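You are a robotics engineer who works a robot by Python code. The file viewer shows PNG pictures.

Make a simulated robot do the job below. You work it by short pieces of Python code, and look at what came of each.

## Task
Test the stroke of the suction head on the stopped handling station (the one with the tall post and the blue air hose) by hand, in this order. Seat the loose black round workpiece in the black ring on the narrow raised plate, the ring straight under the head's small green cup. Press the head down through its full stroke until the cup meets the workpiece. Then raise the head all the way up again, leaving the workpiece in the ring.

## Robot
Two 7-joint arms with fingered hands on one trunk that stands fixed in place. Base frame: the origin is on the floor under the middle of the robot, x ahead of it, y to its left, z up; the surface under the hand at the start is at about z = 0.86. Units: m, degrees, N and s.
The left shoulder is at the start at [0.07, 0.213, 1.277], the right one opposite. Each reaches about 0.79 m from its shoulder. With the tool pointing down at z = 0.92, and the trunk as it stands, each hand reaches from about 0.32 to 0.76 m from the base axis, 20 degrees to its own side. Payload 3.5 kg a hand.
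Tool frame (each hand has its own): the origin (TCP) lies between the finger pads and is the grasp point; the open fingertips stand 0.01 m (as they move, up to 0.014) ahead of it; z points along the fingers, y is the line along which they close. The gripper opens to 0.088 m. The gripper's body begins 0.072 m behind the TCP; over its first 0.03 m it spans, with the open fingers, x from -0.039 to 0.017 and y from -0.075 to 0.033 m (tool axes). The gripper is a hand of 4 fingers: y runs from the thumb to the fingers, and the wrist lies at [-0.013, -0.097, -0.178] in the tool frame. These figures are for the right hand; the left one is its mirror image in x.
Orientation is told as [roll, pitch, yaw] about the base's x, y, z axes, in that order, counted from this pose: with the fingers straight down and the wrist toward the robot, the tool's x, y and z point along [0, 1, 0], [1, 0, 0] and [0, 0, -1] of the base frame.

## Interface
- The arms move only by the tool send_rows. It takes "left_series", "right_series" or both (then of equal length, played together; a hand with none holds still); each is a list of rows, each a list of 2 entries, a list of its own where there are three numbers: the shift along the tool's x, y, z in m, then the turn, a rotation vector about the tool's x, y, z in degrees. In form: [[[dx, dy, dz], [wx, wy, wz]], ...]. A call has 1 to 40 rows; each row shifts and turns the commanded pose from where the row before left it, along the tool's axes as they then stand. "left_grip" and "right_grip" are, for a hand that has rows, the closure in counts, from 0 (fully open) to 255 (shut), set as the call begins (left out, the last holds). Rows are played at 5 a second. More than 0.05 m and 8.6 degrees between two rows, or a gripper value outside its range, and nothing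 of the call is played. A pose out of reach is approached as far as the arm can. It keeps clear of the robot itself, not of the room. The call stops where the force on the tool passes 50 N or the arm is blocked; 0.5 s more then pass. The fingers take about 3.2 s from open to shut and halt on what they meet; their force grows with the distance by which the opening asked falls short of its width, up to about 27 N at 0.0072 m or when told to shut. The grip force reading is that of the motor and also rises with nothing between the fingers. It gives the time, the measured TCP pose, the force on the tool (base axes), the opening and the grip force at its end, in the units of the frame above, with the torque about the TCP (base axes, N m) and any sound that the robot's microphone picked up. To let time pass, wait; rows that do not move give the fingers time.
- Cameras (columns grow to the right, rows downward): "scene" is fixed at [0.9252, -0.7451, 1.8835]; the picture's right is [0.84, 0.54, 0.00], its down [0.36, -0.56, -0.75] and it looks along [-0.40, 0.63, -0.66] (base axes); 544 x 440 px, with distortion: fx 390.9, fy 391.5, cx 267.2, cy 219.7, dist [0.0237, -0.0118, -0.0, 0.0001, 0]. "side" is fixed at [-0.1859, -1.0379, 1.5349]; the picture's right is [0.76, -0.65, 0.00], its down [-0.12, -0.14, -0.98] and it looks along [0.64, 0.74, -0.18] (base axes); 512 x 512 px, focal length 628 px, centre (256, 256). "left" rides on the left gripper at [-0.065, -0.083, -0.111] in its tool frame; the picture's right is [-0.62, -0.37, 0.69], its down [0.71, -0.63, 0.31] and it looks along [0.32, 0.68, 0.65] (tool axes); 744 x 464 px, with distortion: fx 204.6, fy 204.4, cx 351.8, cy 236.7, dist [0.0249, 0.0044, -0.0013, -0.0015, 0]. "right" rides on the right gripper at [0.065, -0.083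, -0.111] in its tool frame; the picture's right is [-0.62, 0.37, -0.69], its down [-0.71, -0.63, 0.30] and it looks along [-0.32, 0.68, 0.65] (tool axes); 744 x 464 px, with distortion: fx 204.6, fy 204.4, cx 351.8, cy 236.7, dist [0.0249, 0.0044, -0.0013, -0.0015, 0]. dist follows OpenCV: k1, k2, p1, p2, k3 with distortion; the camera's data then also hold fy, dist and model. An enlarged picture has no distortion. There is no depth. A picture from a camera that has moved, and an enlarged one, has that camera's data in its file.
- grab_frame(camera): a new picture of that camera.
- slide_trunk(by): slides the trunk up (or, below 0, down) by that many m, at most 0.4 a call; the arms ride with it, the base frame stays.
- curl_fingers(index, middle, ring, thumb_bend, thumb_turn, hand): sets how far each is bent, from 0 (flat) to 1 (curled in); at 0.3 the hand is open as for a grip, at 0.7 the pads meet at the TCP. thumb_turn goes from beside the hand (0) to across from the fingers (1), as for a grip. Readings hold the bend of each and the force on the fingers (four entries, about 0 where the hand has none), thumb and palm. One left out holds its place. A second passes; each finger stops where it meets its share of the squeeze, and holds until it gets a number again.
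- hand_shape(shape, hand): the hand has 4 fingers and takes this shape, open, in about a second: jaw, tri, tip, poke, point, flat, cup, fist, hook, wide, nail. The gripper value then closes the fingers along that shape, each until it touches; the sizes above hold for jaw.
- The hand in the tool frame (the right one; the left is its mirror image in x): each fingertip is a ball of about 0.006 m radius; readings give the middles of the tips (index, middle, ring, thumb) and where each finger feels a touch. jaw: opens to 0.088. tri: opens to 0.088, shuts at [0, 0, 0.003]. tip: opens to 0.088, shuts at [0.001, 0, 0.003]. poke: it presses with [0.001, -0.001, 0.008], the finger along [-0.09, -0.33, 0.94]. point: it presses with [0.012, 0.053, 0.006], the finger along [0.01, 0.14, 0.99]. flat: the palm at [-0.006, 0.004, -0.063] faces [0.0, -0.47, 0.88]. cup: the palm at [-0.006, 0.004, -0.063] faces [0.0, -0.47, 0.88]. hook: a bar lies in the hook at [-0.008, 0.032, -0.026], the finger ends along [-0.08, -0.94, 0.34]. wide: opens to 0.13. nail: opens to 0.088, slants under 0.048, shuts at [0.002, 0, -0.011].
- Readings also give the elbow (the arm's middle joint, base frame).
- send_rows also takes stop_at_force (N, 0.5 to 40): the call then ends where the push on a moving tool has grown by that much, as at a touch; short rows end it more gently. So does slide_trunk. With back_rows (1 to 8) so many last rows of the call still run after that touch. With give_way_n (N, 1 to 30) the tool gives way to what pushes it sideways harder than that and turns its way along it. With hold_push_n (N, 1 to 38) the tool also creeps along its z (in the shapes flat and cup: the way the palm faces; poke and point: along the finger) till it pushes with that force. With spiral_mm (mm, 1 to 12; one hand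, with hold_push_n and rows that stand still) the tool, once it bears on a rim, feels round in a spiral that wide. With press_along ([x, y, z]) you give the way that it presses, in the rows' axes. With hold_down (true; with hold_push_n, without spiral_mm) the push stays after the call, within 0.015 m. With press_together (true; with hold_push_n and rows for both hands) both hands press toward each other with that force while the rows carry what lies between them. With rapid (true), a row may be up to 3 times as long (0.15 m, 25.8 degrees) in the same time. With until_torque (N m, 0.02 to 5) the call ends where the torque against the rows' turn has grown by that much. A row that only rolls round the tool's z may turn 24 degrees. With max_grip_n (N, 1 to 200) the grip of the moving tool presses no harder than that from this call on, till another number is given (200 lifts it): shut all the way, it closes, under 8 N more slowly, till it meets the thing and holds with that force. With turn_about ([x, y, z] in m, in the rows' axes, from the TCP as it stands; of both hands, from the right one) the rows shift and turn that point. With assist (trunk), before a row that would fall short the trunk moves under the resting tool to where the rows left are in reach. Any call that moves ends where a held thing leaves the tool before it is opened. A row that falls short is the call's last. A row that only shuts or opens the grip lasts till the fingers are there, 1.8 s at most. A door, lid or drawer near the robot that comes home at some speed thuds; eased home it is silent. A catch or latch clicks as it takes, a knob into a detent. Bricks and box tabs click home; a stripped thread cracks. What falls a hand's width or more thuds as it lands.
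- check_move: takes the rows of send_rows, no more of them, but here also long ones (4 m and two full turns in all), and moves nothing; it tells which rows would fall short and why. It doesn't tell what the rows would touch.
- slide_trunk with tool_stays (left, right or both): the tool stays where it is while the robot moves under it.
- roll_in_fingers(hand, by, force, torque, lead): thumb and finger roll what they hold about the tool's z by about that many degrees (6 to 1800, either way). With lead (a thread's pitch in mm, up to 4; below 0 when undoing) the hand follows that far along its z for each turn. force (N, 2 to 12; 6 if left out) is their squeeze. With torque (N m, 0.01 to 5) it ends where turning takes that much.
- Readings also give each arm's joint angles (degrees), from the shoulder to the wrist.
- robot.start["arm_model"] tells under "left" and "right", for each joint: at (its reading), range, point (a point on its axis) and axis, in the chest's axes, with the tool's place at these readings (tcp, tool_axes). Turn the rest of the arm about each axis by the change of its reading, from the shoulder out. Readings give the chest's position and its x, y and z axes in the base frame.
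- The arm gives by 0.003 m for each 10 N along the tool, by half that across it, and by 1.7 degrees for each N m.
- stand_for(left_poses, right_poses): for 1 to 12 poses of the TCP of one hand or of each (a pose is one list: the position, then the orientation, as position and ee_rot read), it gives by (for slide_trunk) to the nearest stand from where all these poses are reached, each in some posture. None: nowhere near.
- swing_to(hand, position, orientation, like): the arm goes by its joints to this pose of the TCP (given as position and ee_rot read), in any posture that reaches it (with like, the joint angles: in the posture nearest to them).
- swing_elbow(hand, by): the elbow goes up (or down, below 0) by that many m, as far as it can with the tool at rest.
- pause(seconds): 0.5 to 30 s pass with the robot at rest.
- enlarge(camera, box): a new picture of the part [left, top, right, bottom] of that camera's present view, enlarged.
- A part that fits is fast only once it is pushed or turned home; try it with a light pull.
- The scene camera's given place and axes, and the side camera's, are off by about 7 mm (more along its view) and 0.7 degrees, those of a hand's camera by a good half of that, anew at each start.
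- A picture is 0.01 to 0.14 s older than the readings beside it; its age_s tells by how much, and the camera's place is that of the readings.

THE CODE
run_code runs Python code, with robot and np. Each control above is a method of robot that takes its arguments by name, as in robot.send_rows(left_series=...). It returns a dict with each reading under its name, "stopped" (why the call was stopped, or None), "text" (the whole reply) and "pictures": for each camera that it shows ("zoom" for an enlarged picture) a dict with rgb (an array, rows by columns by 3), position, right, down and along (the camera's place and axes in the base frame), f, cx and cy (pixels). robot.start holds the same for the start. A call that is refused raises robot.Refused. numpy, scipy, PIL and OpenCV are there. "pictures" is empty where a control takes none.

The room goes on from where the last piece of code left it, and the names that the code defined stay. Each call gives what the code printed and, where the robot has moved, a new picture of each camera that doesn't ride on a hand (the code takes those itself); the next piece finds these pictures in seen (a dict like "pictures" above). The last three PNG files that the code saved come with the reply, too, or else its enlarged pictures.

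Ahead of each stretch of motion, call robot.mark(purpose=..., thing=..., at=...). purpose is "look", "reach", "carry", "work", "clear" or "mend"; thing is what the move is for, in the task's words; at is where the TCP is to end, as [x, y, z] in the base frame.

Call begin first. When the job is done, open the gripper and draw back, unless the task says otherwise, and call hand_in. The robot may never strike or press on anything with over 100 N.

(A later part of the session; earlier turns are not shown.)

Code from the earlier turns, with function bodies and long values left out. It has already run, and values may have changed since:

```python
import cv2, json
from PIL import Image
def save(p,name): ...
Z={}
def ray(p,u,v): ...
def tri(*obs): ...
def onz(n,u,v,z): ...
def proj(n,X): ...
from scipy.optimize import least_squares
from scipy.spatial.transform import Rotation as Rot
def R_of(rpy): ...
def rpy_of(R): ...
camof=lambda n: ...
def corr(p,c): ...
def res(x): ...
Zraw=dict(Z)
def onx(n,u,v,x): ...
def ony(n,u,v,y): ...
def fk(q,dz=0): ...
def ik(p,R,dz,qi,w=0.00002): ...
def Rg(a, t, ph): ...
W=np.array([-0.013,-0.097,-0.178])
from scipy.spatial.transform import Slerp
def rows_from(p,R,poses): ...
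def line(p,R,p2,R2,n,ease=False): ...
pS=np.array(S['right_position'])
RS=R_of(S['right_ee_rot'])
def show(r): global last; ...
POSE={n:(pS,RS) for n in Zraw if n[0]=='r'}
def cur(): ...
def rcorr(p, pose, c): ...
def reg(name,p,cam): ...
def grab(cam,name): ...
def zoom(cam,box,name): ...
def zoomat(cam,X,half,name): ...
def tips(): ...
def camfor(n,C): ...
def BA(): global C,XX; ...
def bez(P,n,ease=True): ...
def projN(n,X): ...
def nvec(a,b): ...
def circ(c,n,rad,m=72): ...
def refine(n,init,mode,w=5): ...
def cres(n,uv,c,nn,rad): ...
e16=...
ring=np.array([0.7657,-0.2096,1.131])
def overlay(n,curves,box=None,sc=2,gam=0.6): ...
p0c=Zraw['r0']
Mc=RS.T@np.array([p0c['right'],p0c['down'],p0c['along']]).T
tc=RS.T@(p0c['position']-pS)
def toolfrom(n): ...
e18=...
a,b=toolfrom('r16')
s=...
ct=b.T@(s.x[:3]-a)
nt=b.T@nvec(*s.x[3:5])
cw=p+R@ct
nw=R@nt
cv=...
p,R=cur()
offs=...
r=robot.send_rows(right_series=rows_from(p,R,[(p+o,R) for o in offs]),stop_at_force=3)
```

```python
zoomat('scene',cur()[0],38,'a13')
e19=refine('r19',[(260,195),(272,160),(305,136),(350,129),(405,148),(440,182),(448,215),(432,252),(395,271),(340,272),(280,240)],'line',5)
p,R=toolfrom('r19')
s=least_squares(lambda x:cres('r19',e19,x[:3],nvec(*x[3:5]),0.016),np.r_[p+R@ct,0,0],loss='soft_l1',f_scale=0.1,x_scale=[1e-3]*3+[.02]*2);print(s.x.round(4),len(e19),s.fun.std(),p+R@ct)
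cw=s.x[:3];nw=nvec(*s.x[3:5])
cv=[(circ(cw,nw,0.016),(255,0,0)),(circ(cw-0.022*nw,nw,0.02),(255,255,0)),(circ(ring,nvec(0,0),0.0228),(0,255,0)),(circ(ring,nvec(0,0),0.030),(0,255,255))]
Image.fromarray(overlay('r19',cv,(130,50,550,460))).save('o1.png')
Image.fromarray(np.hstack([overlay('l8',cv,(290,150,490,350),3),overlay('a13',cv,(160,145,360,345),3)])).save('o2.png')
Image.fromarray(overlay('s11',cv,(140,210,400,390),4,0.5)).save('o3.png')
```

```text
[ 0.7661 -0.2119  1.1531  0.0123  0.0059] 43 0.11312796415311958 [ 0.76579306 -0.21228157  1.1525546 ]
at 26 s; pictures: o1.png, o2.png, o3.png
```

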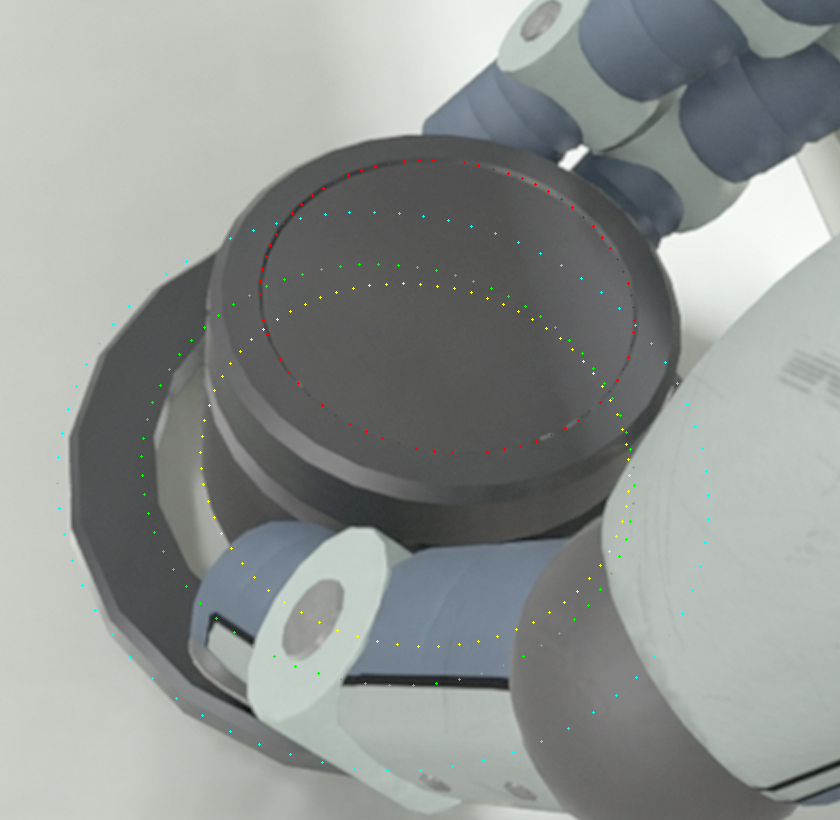

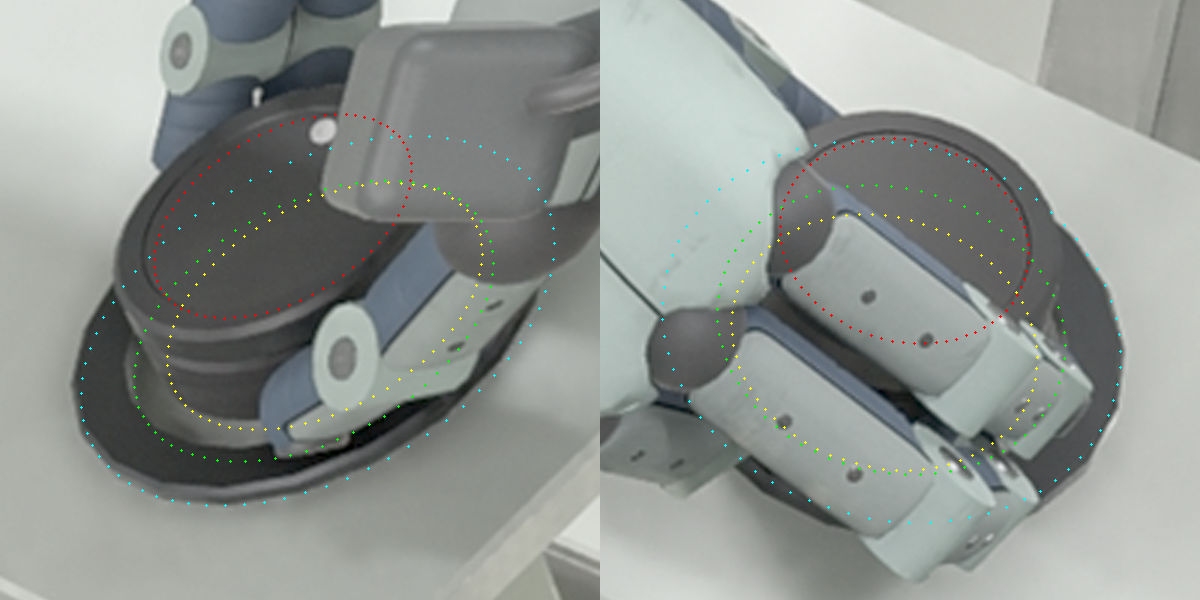

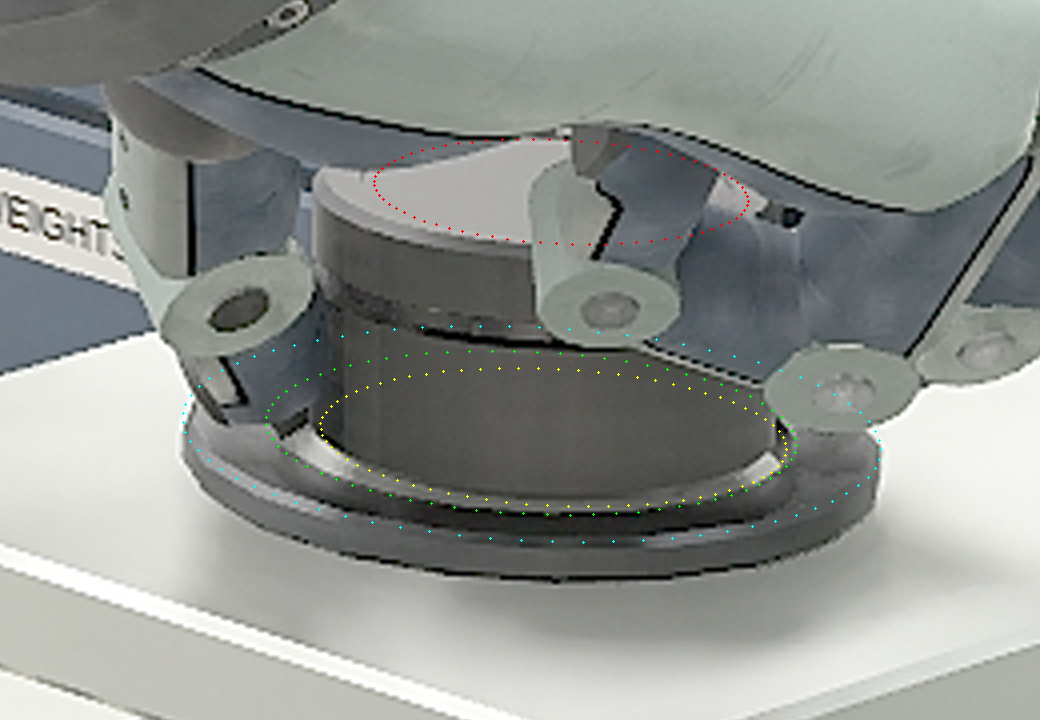

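```python
p,R=cur()
r=robot.send_rows(right_series=rows_from(p,R,[(p+[0.0002,0.0014,0.0],R)]));show(r)
zoom('right',[250,218,426,328],'r20')
zoomat('side',ring+[0,0,0.012],43,'s12')
cv=[(circ(ring,nvec(0,0),0.02),(255,255,0)),(circ(ring,nvec(0,0),0.0228),(0,255,0)),(circ(ring,nvec(0,0),0.030),(0,255,255))]
Image.fromarray(overlay('r20',cv,(130,50,550,460))).save('o1.png')
Image.fromarray(overlay('s12',cv,(140,210,400,390),4,0.5)).save('o3.png')
```

```text
stopped: None t 26.7
  right_position [0.7673, -0.211, 1.1458]
  right_ee_rot [39.0, -5.2, -34.5]
  right_contact_force [0.2, -0.4, 0.2]
  right_torque [-0.02, -0.01, 0.01]
  right_finger_gap 0.0335
  right_finger_force 5.6
  right_shape tri
  right_bend [0.55, 0.56, 1.0, 0.55, 1.0]
  right_finger forces [2.5, 3.0, 0.1, 0.0, 5.7, 0.0]
  right_fingertips [[0.0069, 0.0221, 0.0046], [-0.0076, 0.0221, 0.0023], [-0.0202, -0.0029, -0.0546], [0.0019, -0.0268, 0.0031]]
  right_touch [[0.0073, 0.0177, 0.003], [-0.0063, 0.0181, 0.0025], None, [0.0008, -0.0216, 0.003]]
  right_joint angles [119.5, 12.9, 15.9, 61.8, 6.2, -3.0, 28.9]
  right_elbow [0.335, -0.27, 1.3884]
  right joints allow a turn about the tool's z of [40.0, -60.0]
  trunk travel left (down, up) [-0.835, 0.005]
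  chest position [0.0047, 0.0007, 1.2718]
at 27 s; pictures: scene, side, s12.png, o1.png, o3.png
```

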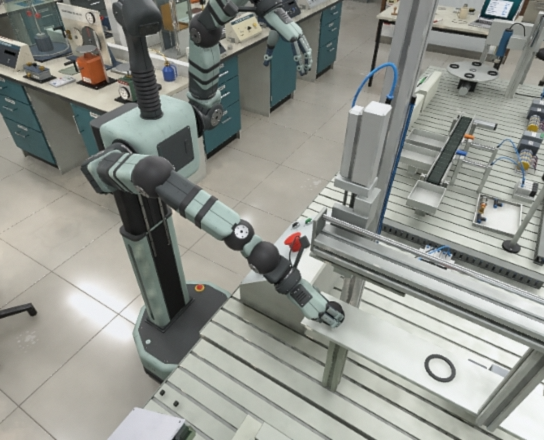

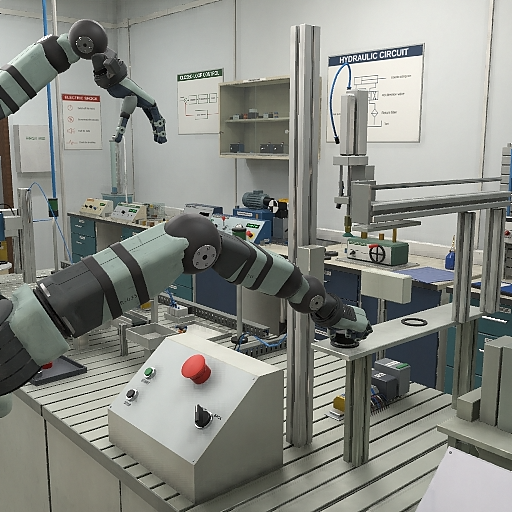

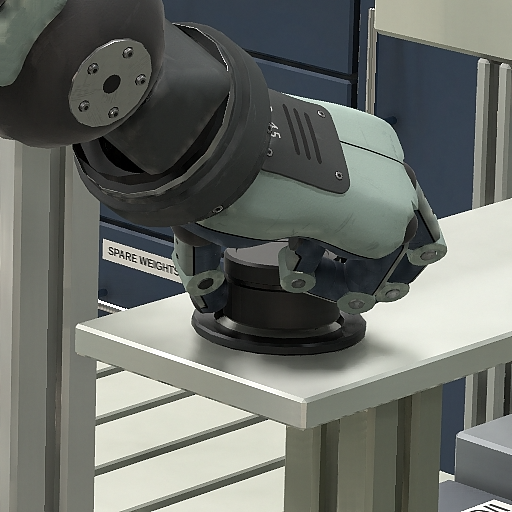

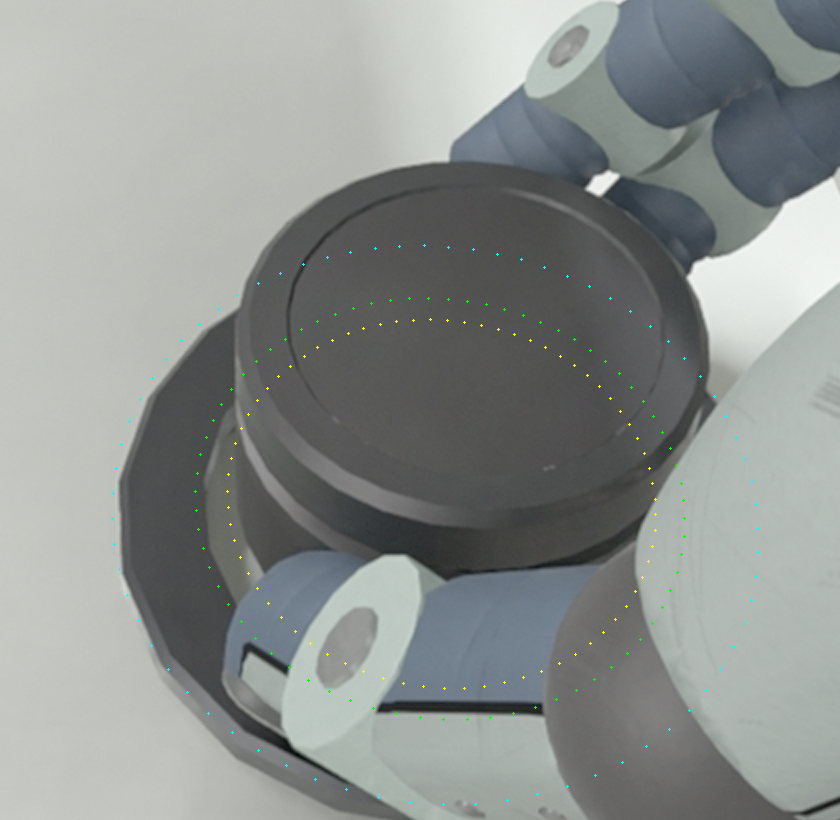

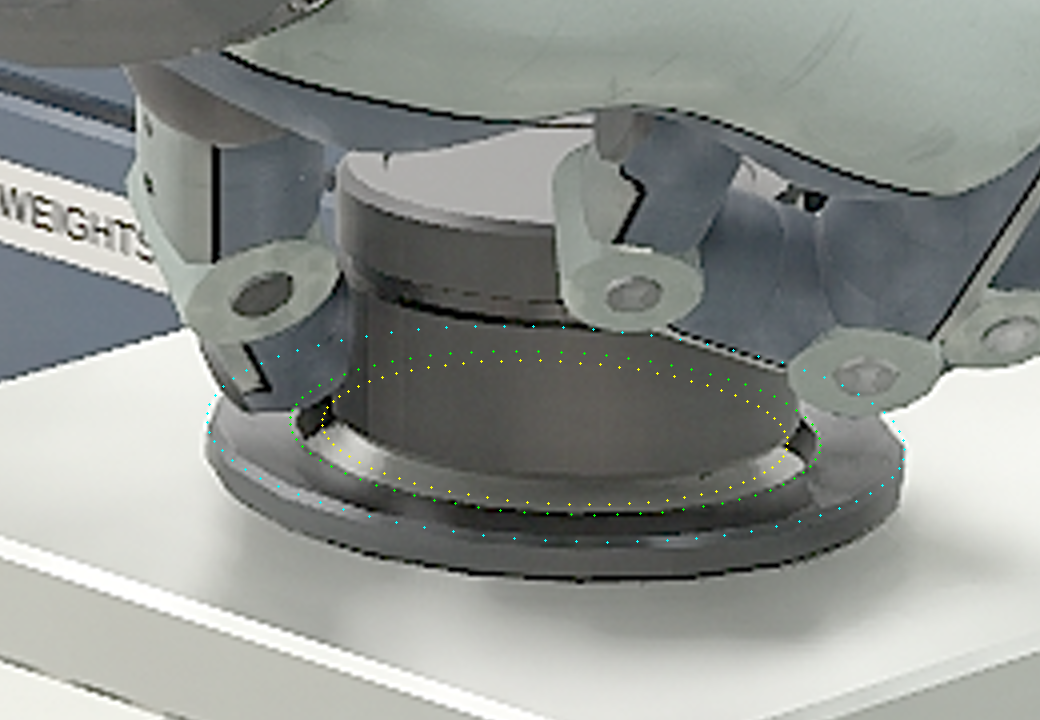

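```python
p,R=cur()
offs=[(-0.0006,0,-0.0012*i) for i in range(1,8)]
r=robot.send_rows(right_series=rows_from(p,R,[(p+o,R) for o in offs]),stop_at_force=4);show(r)
zoom('right',[250,218,426,328],'r21')
zoomat('side',ring+[0,0,0.012],43,'s13')
zoomat('scene',ring+[0,0,0.012],38,'a14')
Image.fromarray(overlay('r21',cv,(130,50,550,460))).save('o1.png')
Image.fromarray(overlay('s13',cv,(140,210,400,390),4,0.5)).save('o3.png')
```

```text
stopped: stopped in row 5 (right hand): the force on the tool changed by as much as was asked; the commanded pose now lies on the row's line, as far along as the tool got t 28.2
  right_position [0.7646, -0.2121, 1.1432]
  right_ee_rot [39.2, -5.2, -34.4]
  right_contact_force [-0.1, 0.8, 1.5]
  right_torque [0.02, -0.02, -0.01]
  right_finger_gap 0.0324
  right_finger_force 8.1
  right_shape tri
  right_bend [0.55, 0.56, 1.0, 0.54, 0.99]
  right_finger forces [4.0, 5.2, 0.1, 0.1, 9.0, 0.0]
  right_fingertips [[0.0069, 0.0221, 0.0046], [-0.0073, 0.0213, 0.0039], [-0.0202, -0.0029, -0.0546], [0.0017, -0.0255, 0.0026]]
  right_touch [[0.0068, 0.0173, 0.0021], [-0.0067, 0.0184, 0.0042], None, [0.0006, -0.0221, 0.0034]]
  right_joint angles [119.6, 13.0, 15.9, 62.3, 6.2, -2.6, 28.9]
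  right_elbow [0.3346, -0.274, 1.3902]
  right joints allow a turn about the tool's z of [50.0, -60.0]
  trunk travel left (down, up) [-0.835, 0.005]
  chest position [0.0041, 0.0008, 1.2718]
  stopped in row 5 (right hand) the force on the tool changed by as much as was asked; the commanded pose now lies on the row's line, as far along as the tool got
at 28 s; pictures: scene, side, a14.png, o1.png, o3.png
```

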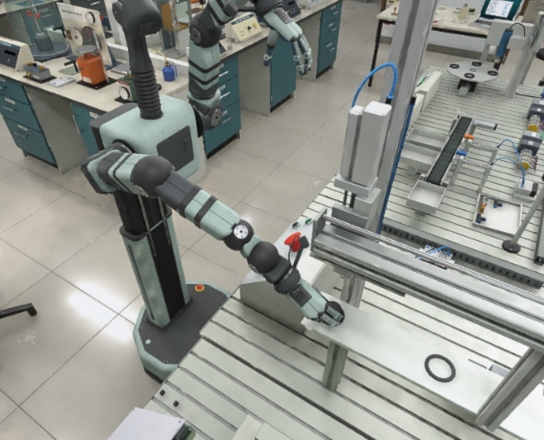

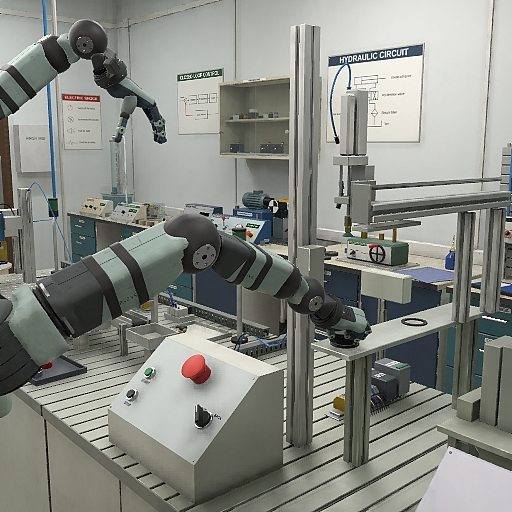

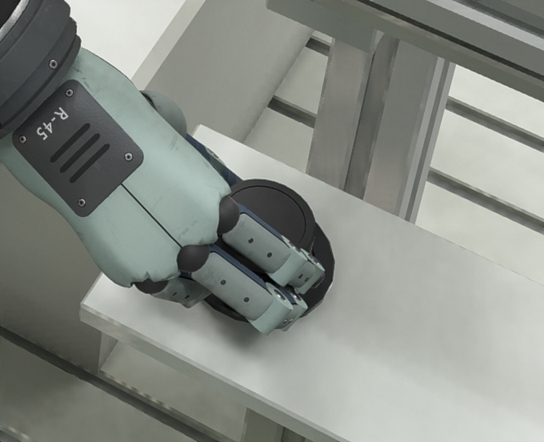

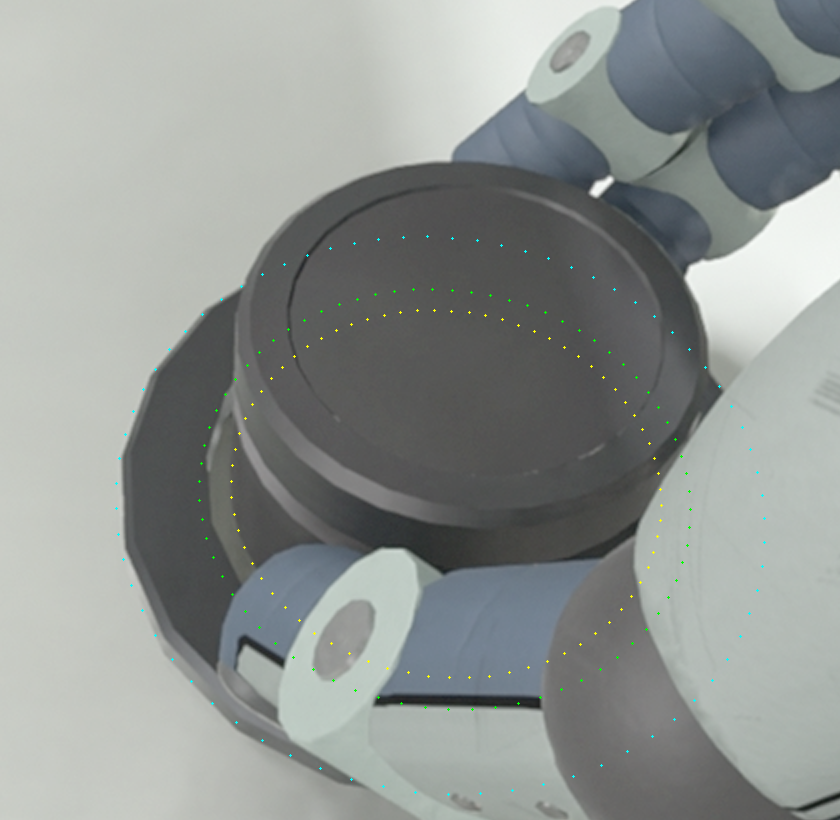

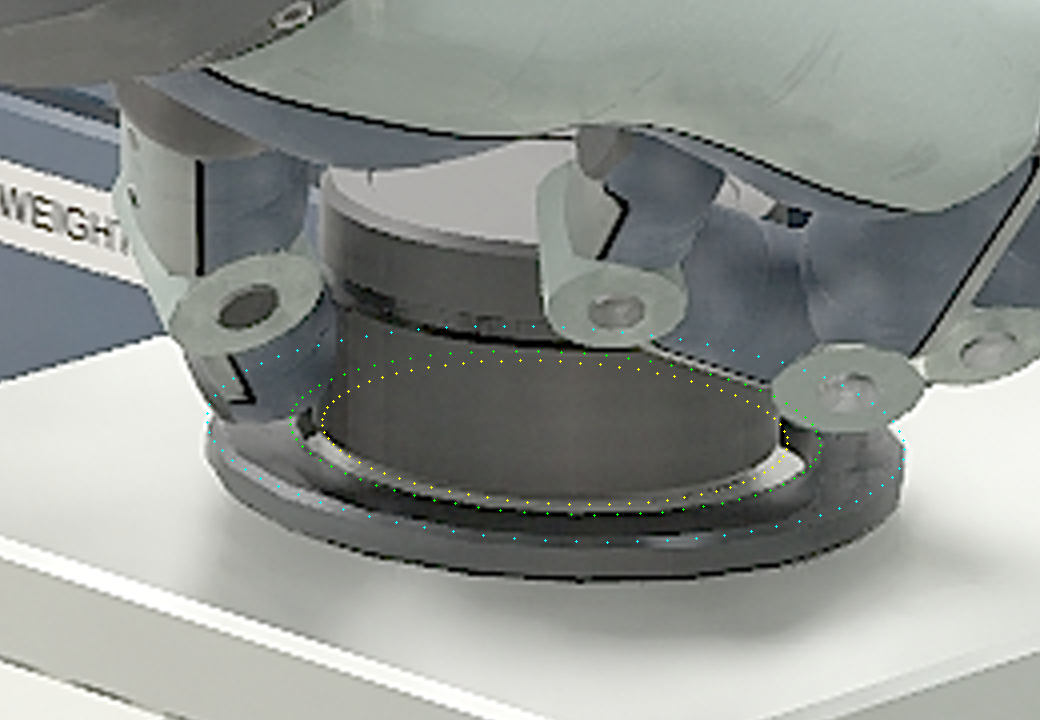

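```python
robot.mark(purpose='clear',thing='black round workpiece',at=[float(x) for x in cur()[0]])
r=robot.send_rows(right_series=[[[0,0,0],[0,0,0]]],right_grip=100);show(r)
zoom('right',[250,218,426,328],'r22')
zoomat('side',ring+[0,0,0.012],43,'s14')
zoomat('left',ring+[0,0,0.012],40,'l9')
Image.fromarray(overlay('r22',cv,(130,50,550,460))).save('o1.png')
Image.fromarray(overlay('s14',cv,(140,210,400,390),4,0.5)).save('o3.png')
```

```text
stopped: None t 29.9
  right_position [0.7638, -0.2112, 1.1442]
  right_ee_rot [39.0, -5.3, -34.4]
  right_contact_force [0.6, 0.3, 0.2]
  right_mean force [-0.55, 0.15, 0.93]
  right_torque [-0.01, -0.02, 0.01]
  right_finger_gap 0.0545
  right_finger_force 0.1
  right_shape tri
  right_bend [0.45, 0.45, 0.95, 0.45, 0.99]
  right_finger forces [0.0, 0.0, 0.0, 0.0, 0.1, 0.0]
  right_fingertips [[0.0065, 0.0325, 0.0026], [-0.0079, 0.0341, 0.0029], [-0.0207, -0.0059, -0.0475], [-0.0003, -0.034, 0.0032]]
  right_joint angles [119.7, 12.9, 15.9, 62.6, 6.3, -2.4, 28.9]
  right_elbow [0.3339, -0.2717, 1.3879]
  right joints allow a turn about the tool's z of [50.0, -60.0]
  trunk travel left (down, up) [-0.835, 0.005]
  chest position [0.0042, 0.0008, 1.2718]
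at 30 s; pictures: scene, side, l9.png, o1.png, o3.png
```

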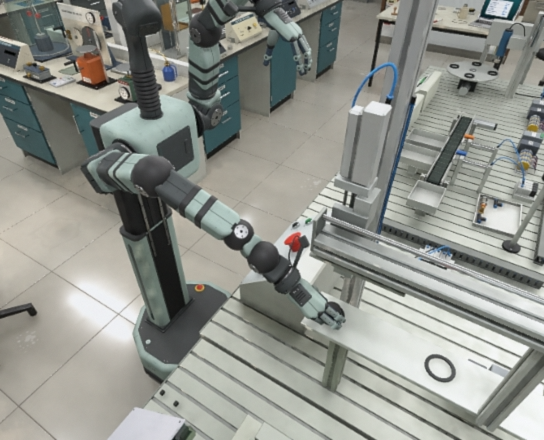

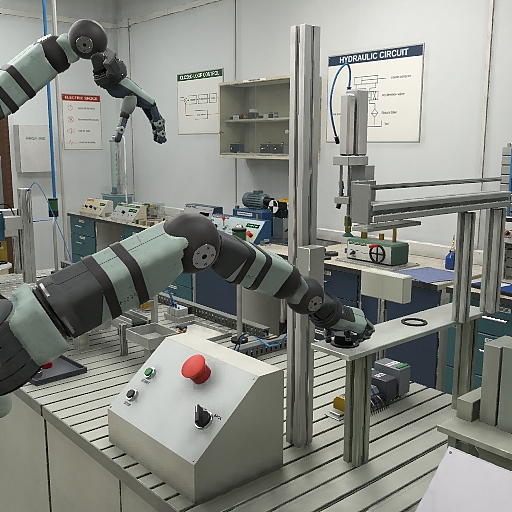

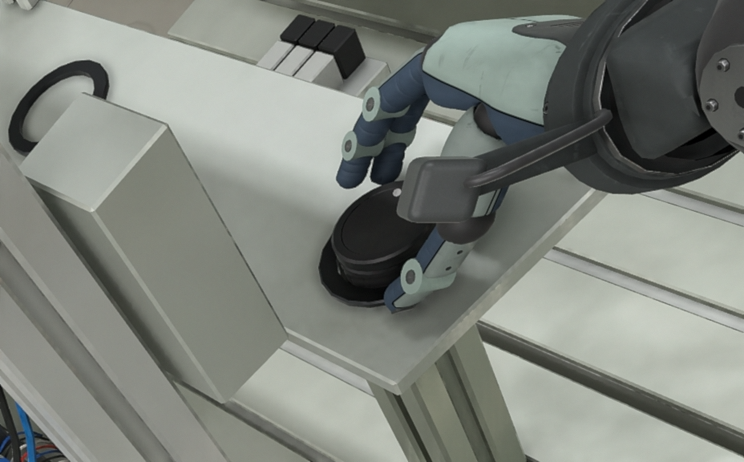

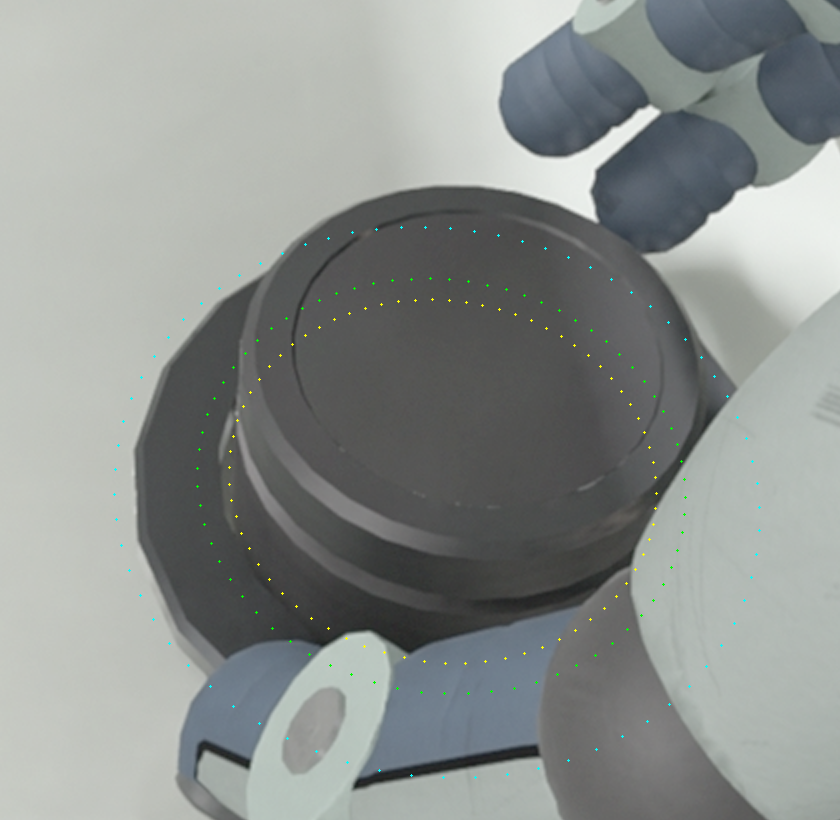

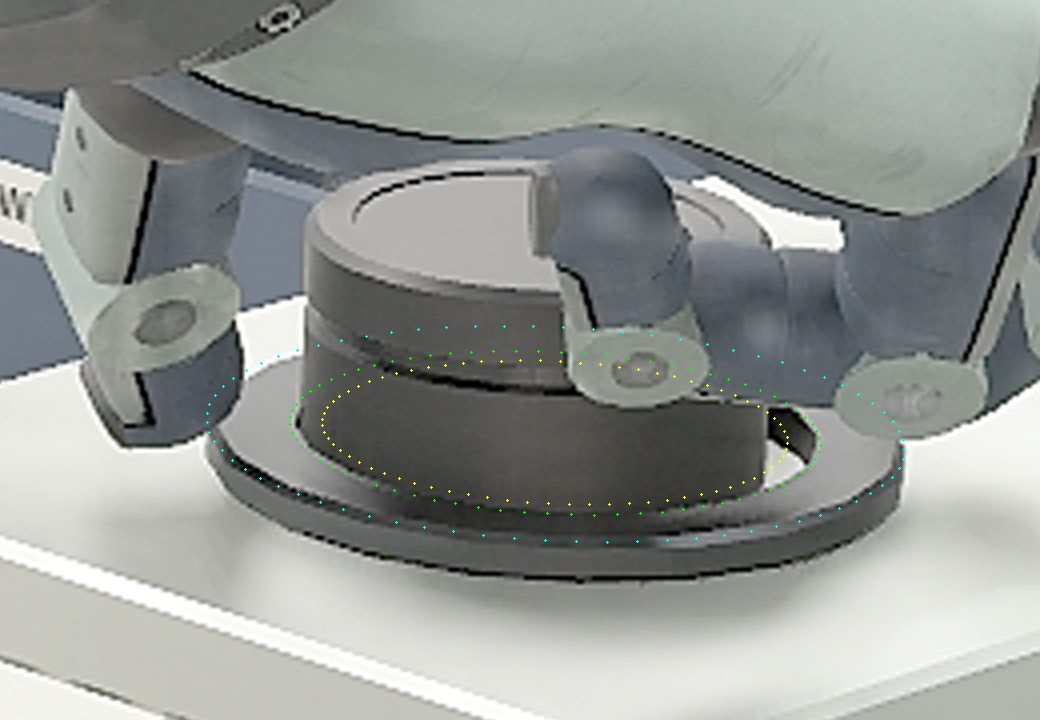

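```python
e22=refine('r22',[(130+u/2,50+v/2) for u,v in[(293,345),(315,272),(380,226),(470,210),(570,238),(640,305),(661,380),(630,455),(560,498),(440,500),(340,447)]],'line',4)
s=least_squares(lambda x:cres('r22',e22,x[:3],nvec(*x[3:5]),0.016),np.r_[ring+[0,0,0.018],0,0],loss='soft_l1',f_scale=0.1,x_scale=[1e-3]*3+[.02]*2);print('seated',s.x.round(4),len(e22),s.fun.std())
p,R=cur()
RY=R_of([0,-90,0]);print(RY.round(2))
Y=np.array([0.747,-0.218,1.4265]);preY=Y-[0.055,0,0]
n=22
P=bez([p,p+[-0.025,-0.025,0.08],[0.64,-0.23,1.26],[0.63,-0.218,1.4265],preY],n)
sl=Slerp([0,1],Rot.from_matrix([R,RY]))
def sm(s): s=np.clip(s,0,1);return s*s*(3-2*s)
Rs=[sl(sm((i-3)/(n-3))).as_matrix() for i in range(1,n+1)]
path=list(zip(P,Rs));rows=rows_from(p,R,path)
print(max(np.linalg.norm(a) for a,b in rows),max(np.linalg.norm(b) for a,b in rows))
for x,Rr in path[::2]: print(x.round(3),'cam',(x+Rr@[0.065,-0.083,-0.111]).round(3),'idx',(x+Rr@[0.007,0.04,0.006]).round(3),'wrist',(x+Rr@W).round(3))
print(robot.check_move(right_series=rows_from(p,R,path+line(preY,RY,Y,RY,2)+line(Y,RY,Y-[0,0,0.21],RY,8)))['text'])
```

```text
seated [ 7.6480e-01 -2.1010e-01  1.1495e+00  4.7000e-03 -2.0000e-04] 41 0.04091107465541859
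[[ 0.  0.  1.]
 [ 1.  0.  0.]
 [ 0.  1. -0.]]
0.025430969722305942 6.688651938774839
[ 0.763 -0.212  1.146] cam [ 0.674 -0.174  1.265] idx [ 0.801 -0.227  1.15 ] wrist [ 0.605 -0.251  1.267]
[ 0.758 -0.216  1.16 ] cam [ 0.669 -0.178  1.279] idx [ 0.796 -0.231  1.163] wrist [ 0.599 -0.255  1.28 ]
[ 0.744 -0.221  1.183] cam [ 0.651 -0.181  1.298] idx [ 0.782 -0.236  1.188] wrist [ 0.581 -0.257  1.299]
[ 0.723 -0.226  1.214] cam [ 0.619 -0.177  1.315] idx [ 0.76  -0.24   1.224] wrist [ 0.549 -0.253  1.315]
[ 0.697 -0.228  1.251] cam [ 0.581 -0.168  1.331] idx [ 0.732 -0.241  1.268] wrist [ 0.51  -0.243  1.329]
[ 0.673 -0.227  1.296] cam [ 0.546 -0.157  1.346] idx [ 0.705 -0.238  1.32 ] wrist [ 0.475 -0.233  1.341]
[ 0.659 -0.224  1.343] cam [ 0.527 -0.149  1.359] idx [ 0.685 -0.231  1.374] wrist [ 0.456 -0.224  1.351]
[ 0.658 -0.221  1.384] cam [ 0.526 -0.145  1.365] idx [ 0.678 -0.224  1.42 ] wrist [ 0.457 -0.221  1.356]
[ 0.667 -0.219  1.412] cam [ 0.542 -0.145  1.363] idx [ 0.681 -0.218  1.45 ] wrist [ 0.473 -0.222  1.352]
[ 0.681 -0.218  1.424] cam [ 0.563 -0.149  1.354] idx [ 0.69  -0.214  1.464] wrist [ 0.495 -0.227  1.341]
[ 0.691 -0.218  1.426] cam [ 0.579 -0.152  1.345] idx [ 0.697 -0.211  1.466] wrist [ 0.512 -0.23   1.331]
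every row is in reach
right fingertips at the last pose, as now bent (base frame): [[0.751, -0.211, 1.249], [0.751, -0.226, 1.25], [0.701, -0.239, 1.21], [0.751, -0.218, 1.182]]
at 30 s; pictures: scene, side
```

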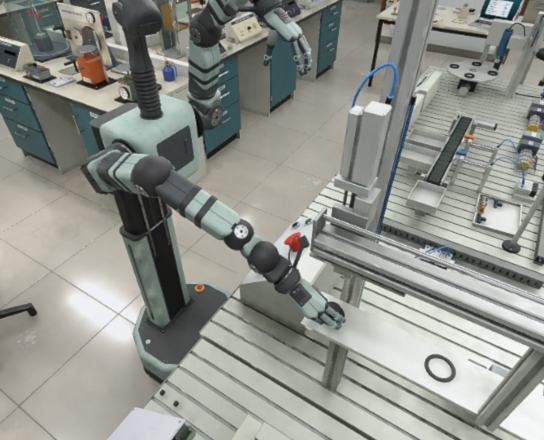

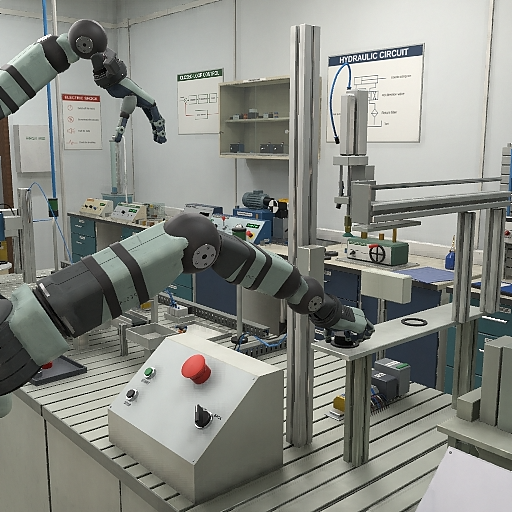

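```python
robot.mark(purpose='reach',thing='suction head',at=[float(x) for x in Y])
r=robot.send_rows(right_series=rows);show(r)
if r['stopped'] is None:
    r=robot.hand_shape(shape='tip',hand='right');show(r)
grab('right','r23')
zoomat('right',[0.725,-0.215,1.425],80,'r24')
zoomat('side',[0.725,-0.215,1.425],50,'s15')
print(toolfrom('r24')[0])
```

```text
stopped: None t 34.7
  right_position [0.6919, -0.2154, 1.4261]
  right_ee_rot [-87.0, -89.8, 86.8]
  right_contact_force [0.6, 0.1, 0.0]
  right_torque [-0.03, -0.02, 0.0]
  right_finger_gap 0.0543
  right_finger_force 0.0
  right_shape tri
  right_bend [0.45, 0.45, 0.95, 0.46, 0.99]
  right_finger forces [0.0, 0.0, 0.0, 0.0, 0.1, 0.1]
  right_fingertips [[0.0065, 0.0325, 0.0026], [-0.0072, 0.0328, 0.0037], [-0.0207, -0.0059, -0.0475], [0.0, -0.034, 0.0014]]
  right_joint angles [144.0, -3.2, -3.8, 93.5, 8.3, 76.3, 12.4]
  right_elbow [0.2669, -0.1978, 1.4948]
  right joints allow a turn about the tool's z of [150.0, -10.0]
  trunk travel left (down, up) [-0.835, 0.005]
  chest position [0.0041, 0.0011, 1.2718]
stopped: None t 35.6
  right_position [0.6919, -0.2155, 1.4259]
  right_ee_rot [-67.2, -89.8, 67.0]
  right_contact_force [0.2, 0.1, -0.4]
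  right_torque [0.0, 0.03, -0.01]
  right_finger_gap 0.08
  right_finger_force 0.0
  right_shape tip
  right_bend [0.32, 0.91, 0.95, 0.34, 0.97]
  right_finger forces [0.1, 0.0, 0.1, 0.0, 0.0, 0.0]
  right_fingertips [[0.0005, 0.0472, 0.0025], [-0.0072, -0.0017, -0.0378], [-0.0207, -0.0059, -0.0475], [0.0004, -0.0501, 0.0008]]
  right_joint angles [144.0, -3.2, -3.8, 93.5, 8.3, 76.3, 12.4]
  right_elbow [0.2669, -0.1978, 1.4948]
  trunk travel left (down, up) [-0.835, 0.005]
  chest position [0.004, 0.001, 1.2718]
[ 0.69258351 -0.21602768  1.42619958]
at 36 s; pictures: scene, side, r23.png, r24.png, s15.png
```

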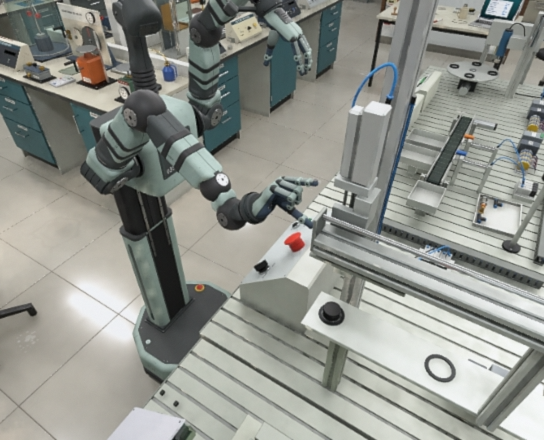

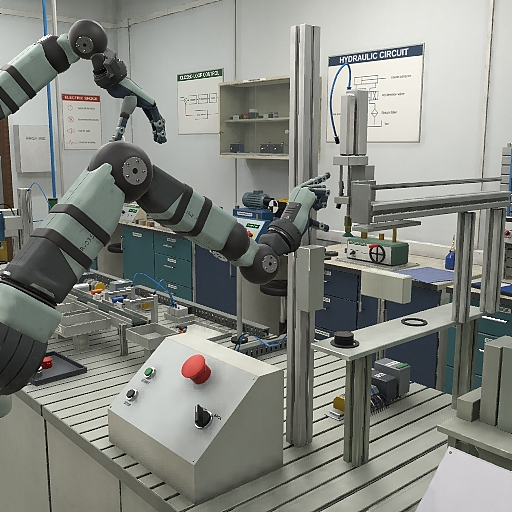

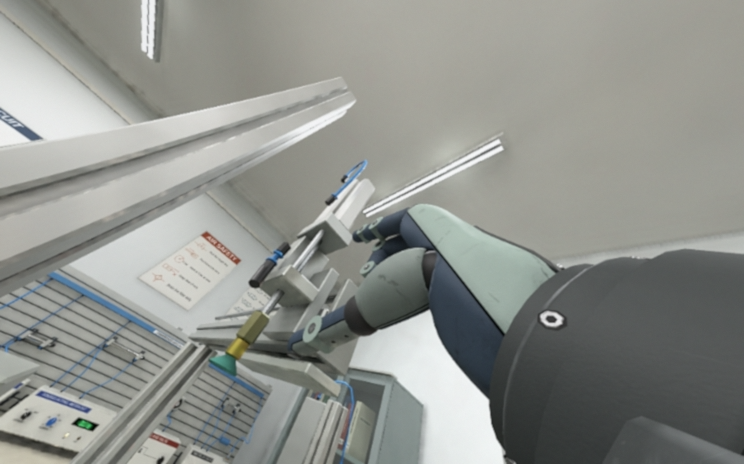

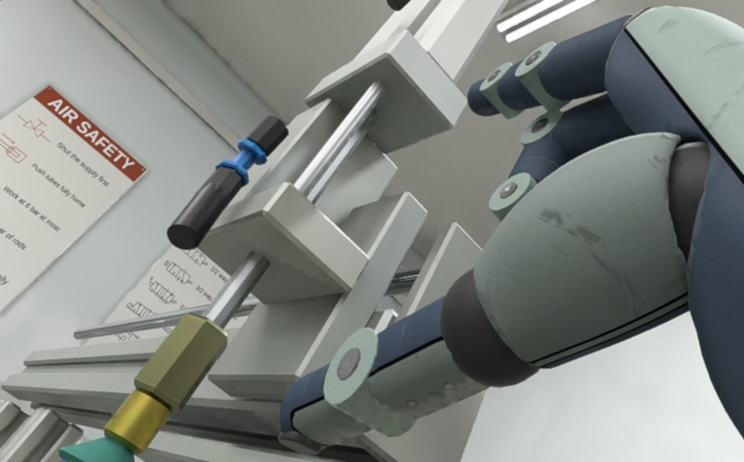

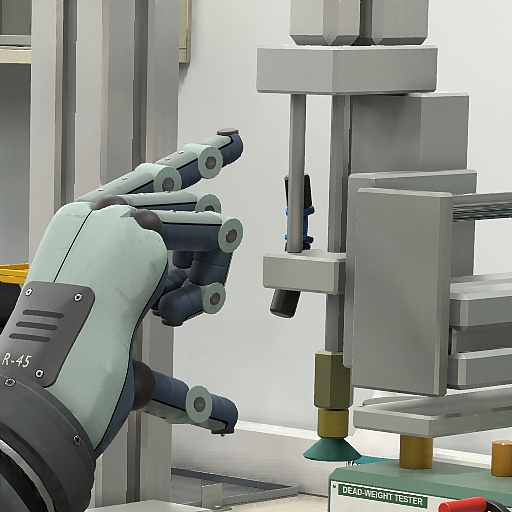

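```python
T=tips();print(T.round(4),[proj('s15',t).round(1) for t in T],[proj('r24',t).round(1) for t in T])
print('NL top',tri(('r24',285,181),('s15',263,257)),'NL bot',tri(('r24',264,208),('s15',263,286)),'NR top',tri(('r24',369,259),('s15',333,262)),'NR bot',tri(('r24',352,289),('s15',333,292)))
print([onx('r24',u,v,0.7385) for u,v in[(285,181),(264,208),(369,259),(352,289)]])
print('idx',tri(('r24',485,99),('s15',228,149)),'thumb',tri(('r24',308,413),('s15',222,413)))
print('guide rod top',tri(('r24',378,87),('s15',297,93)),'carriage',tri(('r24',408,192),('s15',350,174)))
zoomat('scene',ring+[0,0,0.012],38,'a15')
zoomat('side',ring+[0,0,0.012],43,'s16')
```

```text
[[ 0.6945 -0.2149  1.4731]
 [ 0.6541 -0.2226  1.4243]
 [ 0.6443 -0.2361  1.4201]
 [ 0.6926 -0.2153  1.3758]] [array([222.5, 153.7]), array([158.6, 293.9]), array([166.4, 310. ]), array([214.3, 415.5])] [array([486. , 104.9]), array([563.8, 219.2]), array([633.2, 269. ]), array([323.3, 415.8])]
NL top (array([ 0.7414, -0.1927,  1.4319]), [0.0011, 0.0011]) NL bot (array([ 0.7414, -0.1929,  1.4209]), [0.0013, 0.0013]) NR top (array([ 0.7401, -0.2298,  1.432 ]), [0.0005, 0.0005]) NR bot (array([ 0.7402, -0.2302,  1.4208]), [0.0005, 0.0005])
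[array([ 0.7385, -0.1915,  1.4314]), array([ 0.7385, -0.1917,  1.4208]), array([ 0.7385, -0.2289,  1.4317]), array([ 0.7385, -0.2292,  1.4205])]
idx (array([ 0.6964, -0.2149,  1.4754]), [0.001, 0.001]) thumb (array([ 0.6976, -0.2146,  1.376 ]), [0.0002, 0.0002])
guide rod top (array([ 0.7508, -0.2003,  1.4938]), [0.0001, 0.0001]) carriage (array([ 0.7454, -0.2323,  1.465 ]), [0.0006, 0.0006])
at 36 s; pictures: a15.png, s16.png
```

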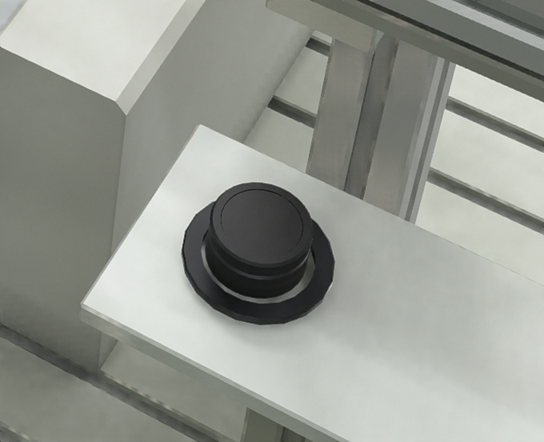

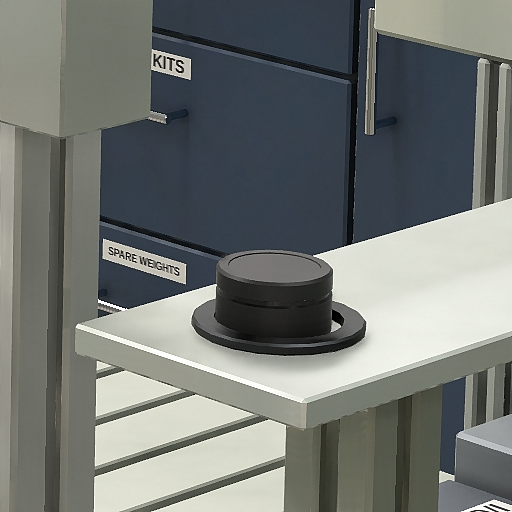

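```python
p,R=cur()
Y=np.array([0.747,-0.2172,1.4260])
r=robot.send_rows(right_series=rows_from(p,R,line(p,R,Y,R,11)),right_grip=165,stop_at_force=5);show(r)
zoomat('right',[0.745,-0.215,1.425],65,'r25')
zoomat('side',[0.735,-0.215,1.425],43,'s17')
zoomat('left',[0.745,-0.215,1.425],45,'l10')
print(toolfrom('r25')[0],tips().round(4))
```

```text
stopped: None t 38.5
  right_position [0.749, -0.2183, 1.427]
  right_ee_rot [-61.3, -89.9, 61.1]
  right_contact_force [-0.4, 1.1, -0.3]
  right_torque [-0.04, 0.01, -0.05]
  right_finger_gap 0.031
  right_finger_force 0.0
  right_shape tip
  right_bend [0.56, 0.93, 0.95, 0.56, 1.0]
  right_finger forces [0.0, 0.0, 0.0, 0.1, 0.0, 0.0]
  right_fingertips [[0.0004, 0.0212, 0.0031], [-0.0066, -0.0038, -0.0383], [-0.0207, -0.0059, -0.0475], [0.0001, -0.0223, 0.0029]]
  right_joint angles [134.4, -3.2, -5.8, 75.8, 6.6, 68.0, 12.0]
  right_elbow [0.3005, -0.1972, 1.4574]
  right joints allow a turn about the tool's z of [180.0, -130.0]
  trunk travel left (down, up) [-0.835, 0.005]
  chest position [0.0044, 0.0009, 1.2718]
[ 0.74745431 -0.22067901  1.42747925] [[ 0.7521 -0.2179  1.4482]
 [ 0.7107 -0.2248  1.4232]
 [ 0.7014 -0.2388  1.4212]
 [ 0.7519 -0.2182  1.4047]]
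at 39 s; pictures: scene, side, r25.png, s17.png, l10.png
```

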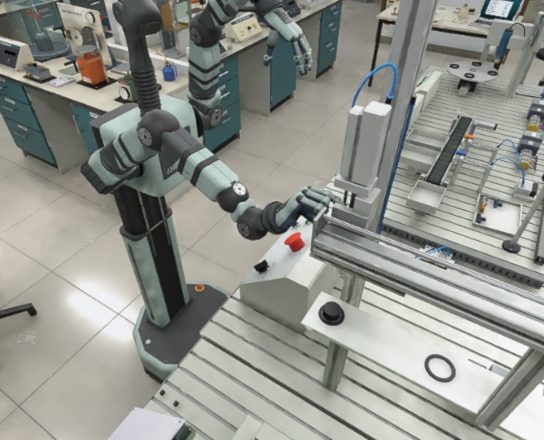

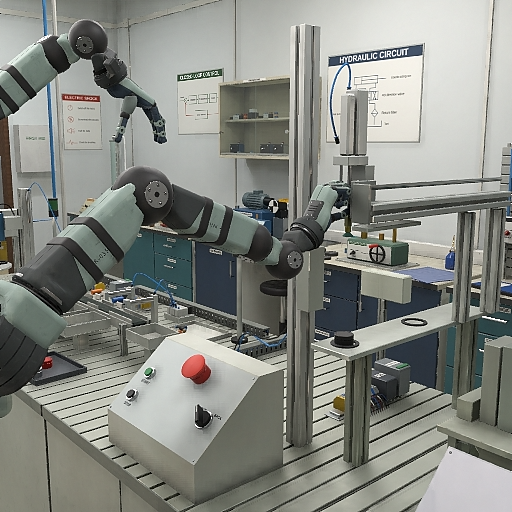

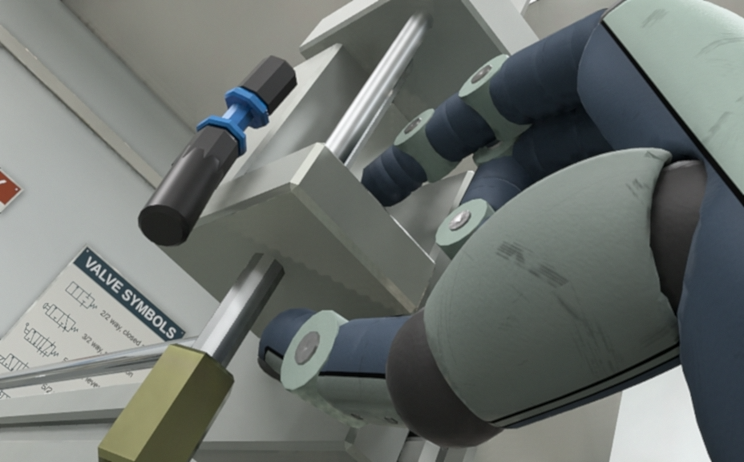

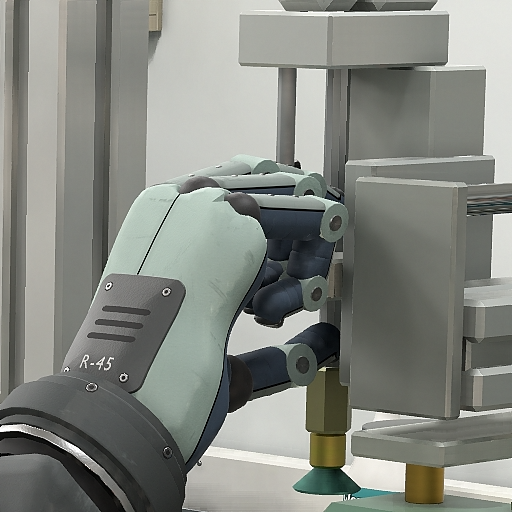

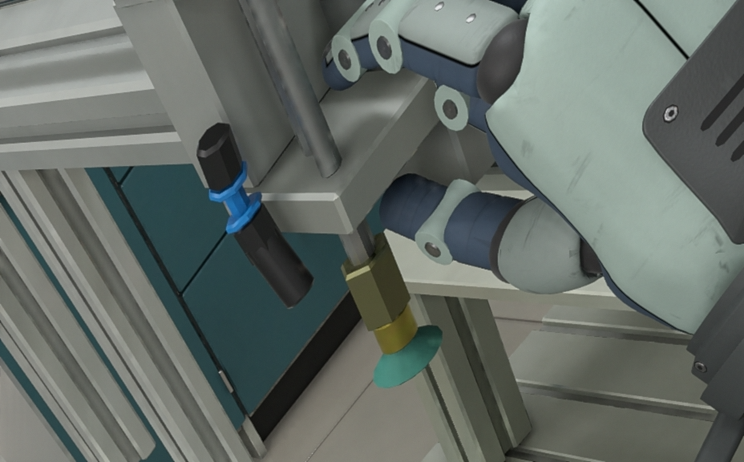

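```python
robot.mark(purpose='work',thing='suction head',at=[0.747,-0.218,1.222])
r=robot.send_rows(right_series=[[[0,0,0],[0,0,0]]],right_grip=255,max_grip_n=15);show(r)
zoomat('right',[0.745,-0.215,1.425],65,'r26')
ff=r['right_finger forces']
if ff[0]>4 and ff[4]>4:
    p,R=cur();ptop=p.copy()
    r=robot.send_rows(right_series=rows_from(p,R,line(p,R,p-[0,0,0.04],R,8)),stop_at_force=20);show(r)
zoomat('right',cur()[0],65,'r27')
zoom('side',[290,80,410,270],'s18')
```

```text
stopped: None t 41.0
  right_position [0.7493, -0.2179, 1.4266]
  right_ee_rot [-56.8, -89.8, 56.6]
  right_contact_force [0.8, 1.0, 0.2]
  right_mean force [0.01, -0.12, -0.01]
  right_torque [-0.04, 0.0, 0.02]
  right_finger_gap 0.0077
  right_finger_force 15.0
  right_shape tip
  right_bend [0.67, 1.0, 1.0, 0.66, 1.0]
  right_finger forces [13.7, 0.1, 0.1, 0.1, 15.2, 0.1]
  right_fingertips [[0.0014, 0.0087, 0.003], [-0.0067, -0.0025, -0.0478], [-0.0211, -0.005, -0.0544], [-0.0002, -0.011, 0.002]]
  right_touch [[0.0012, 0.0055, 0.0033], None, None, [-0.0001, -0.0072, 0.0011]]
  right_joint angles [134.4, -3.2, -5.8, 75.8, 6.6, 68.1, 12.0]
  right_elbow [0.3005, -0.1972, 1.4574]
  right joints allow a turn about the tool's z of [180.0, -130.0]
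  trunk travel left (down, up) [-0.835, 0.005]
  chest position [0.0048, 0.001, 1.2718]
stopped: stopped in row 7 (right hand): the force on the tool changed by as much as was asked; the commanded pose now lies on the row's line, as far along as the tool got t 42.9
  right_position [0.7466, -0.2191, 1.4181]
  right_ee_rot [-172.1, -88.6, 172.0]
  right_contact_force [-1.4, -1.0, 4.6]
  right_torque [0.12, -0.03, -0.02]
  right_finger_gap 0.0082
  right_finger_force 15.2
  right_shape tip
  right_bend [0.58, 1.0, 1.0, 0.66, 1.0]
  right_finger forces [16.8, 0.0, 0.0, 0.0, 12.6, 0.1]
  right_fingertips [[0.0044, 0.017, 0.005], [-0.0068, -0.0022, -0.0488], [-0.021, -0.0041, -0.0557], [0.0029, -0.003, -0.0003]]
  right_touch [[0.0046, 0.0139, 0.0053], None, None, [0.0025, 0.0009, -0.0003]]
  right_joint angles [132.8, -2.7, -5.3, 75.5, 6.9, 70.8, 11.8]
  right_elbow [0.3071, -0.2, 1.4522]
  right joints allow a turn about the tool's z of [220.0, -130.0]
  trunk travel left (down, up) [-0.835, 0.005]
  chest position [0.0032, 0.0001, 1.2714]
  stopped in row 7 (right hand) the force on the tool changed by as much as was asked; the commanded pose now lies on the row's line, as far along as the tool got
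at 43 s; pictures: scene, side, r26.png, r27.png, s18.png
```

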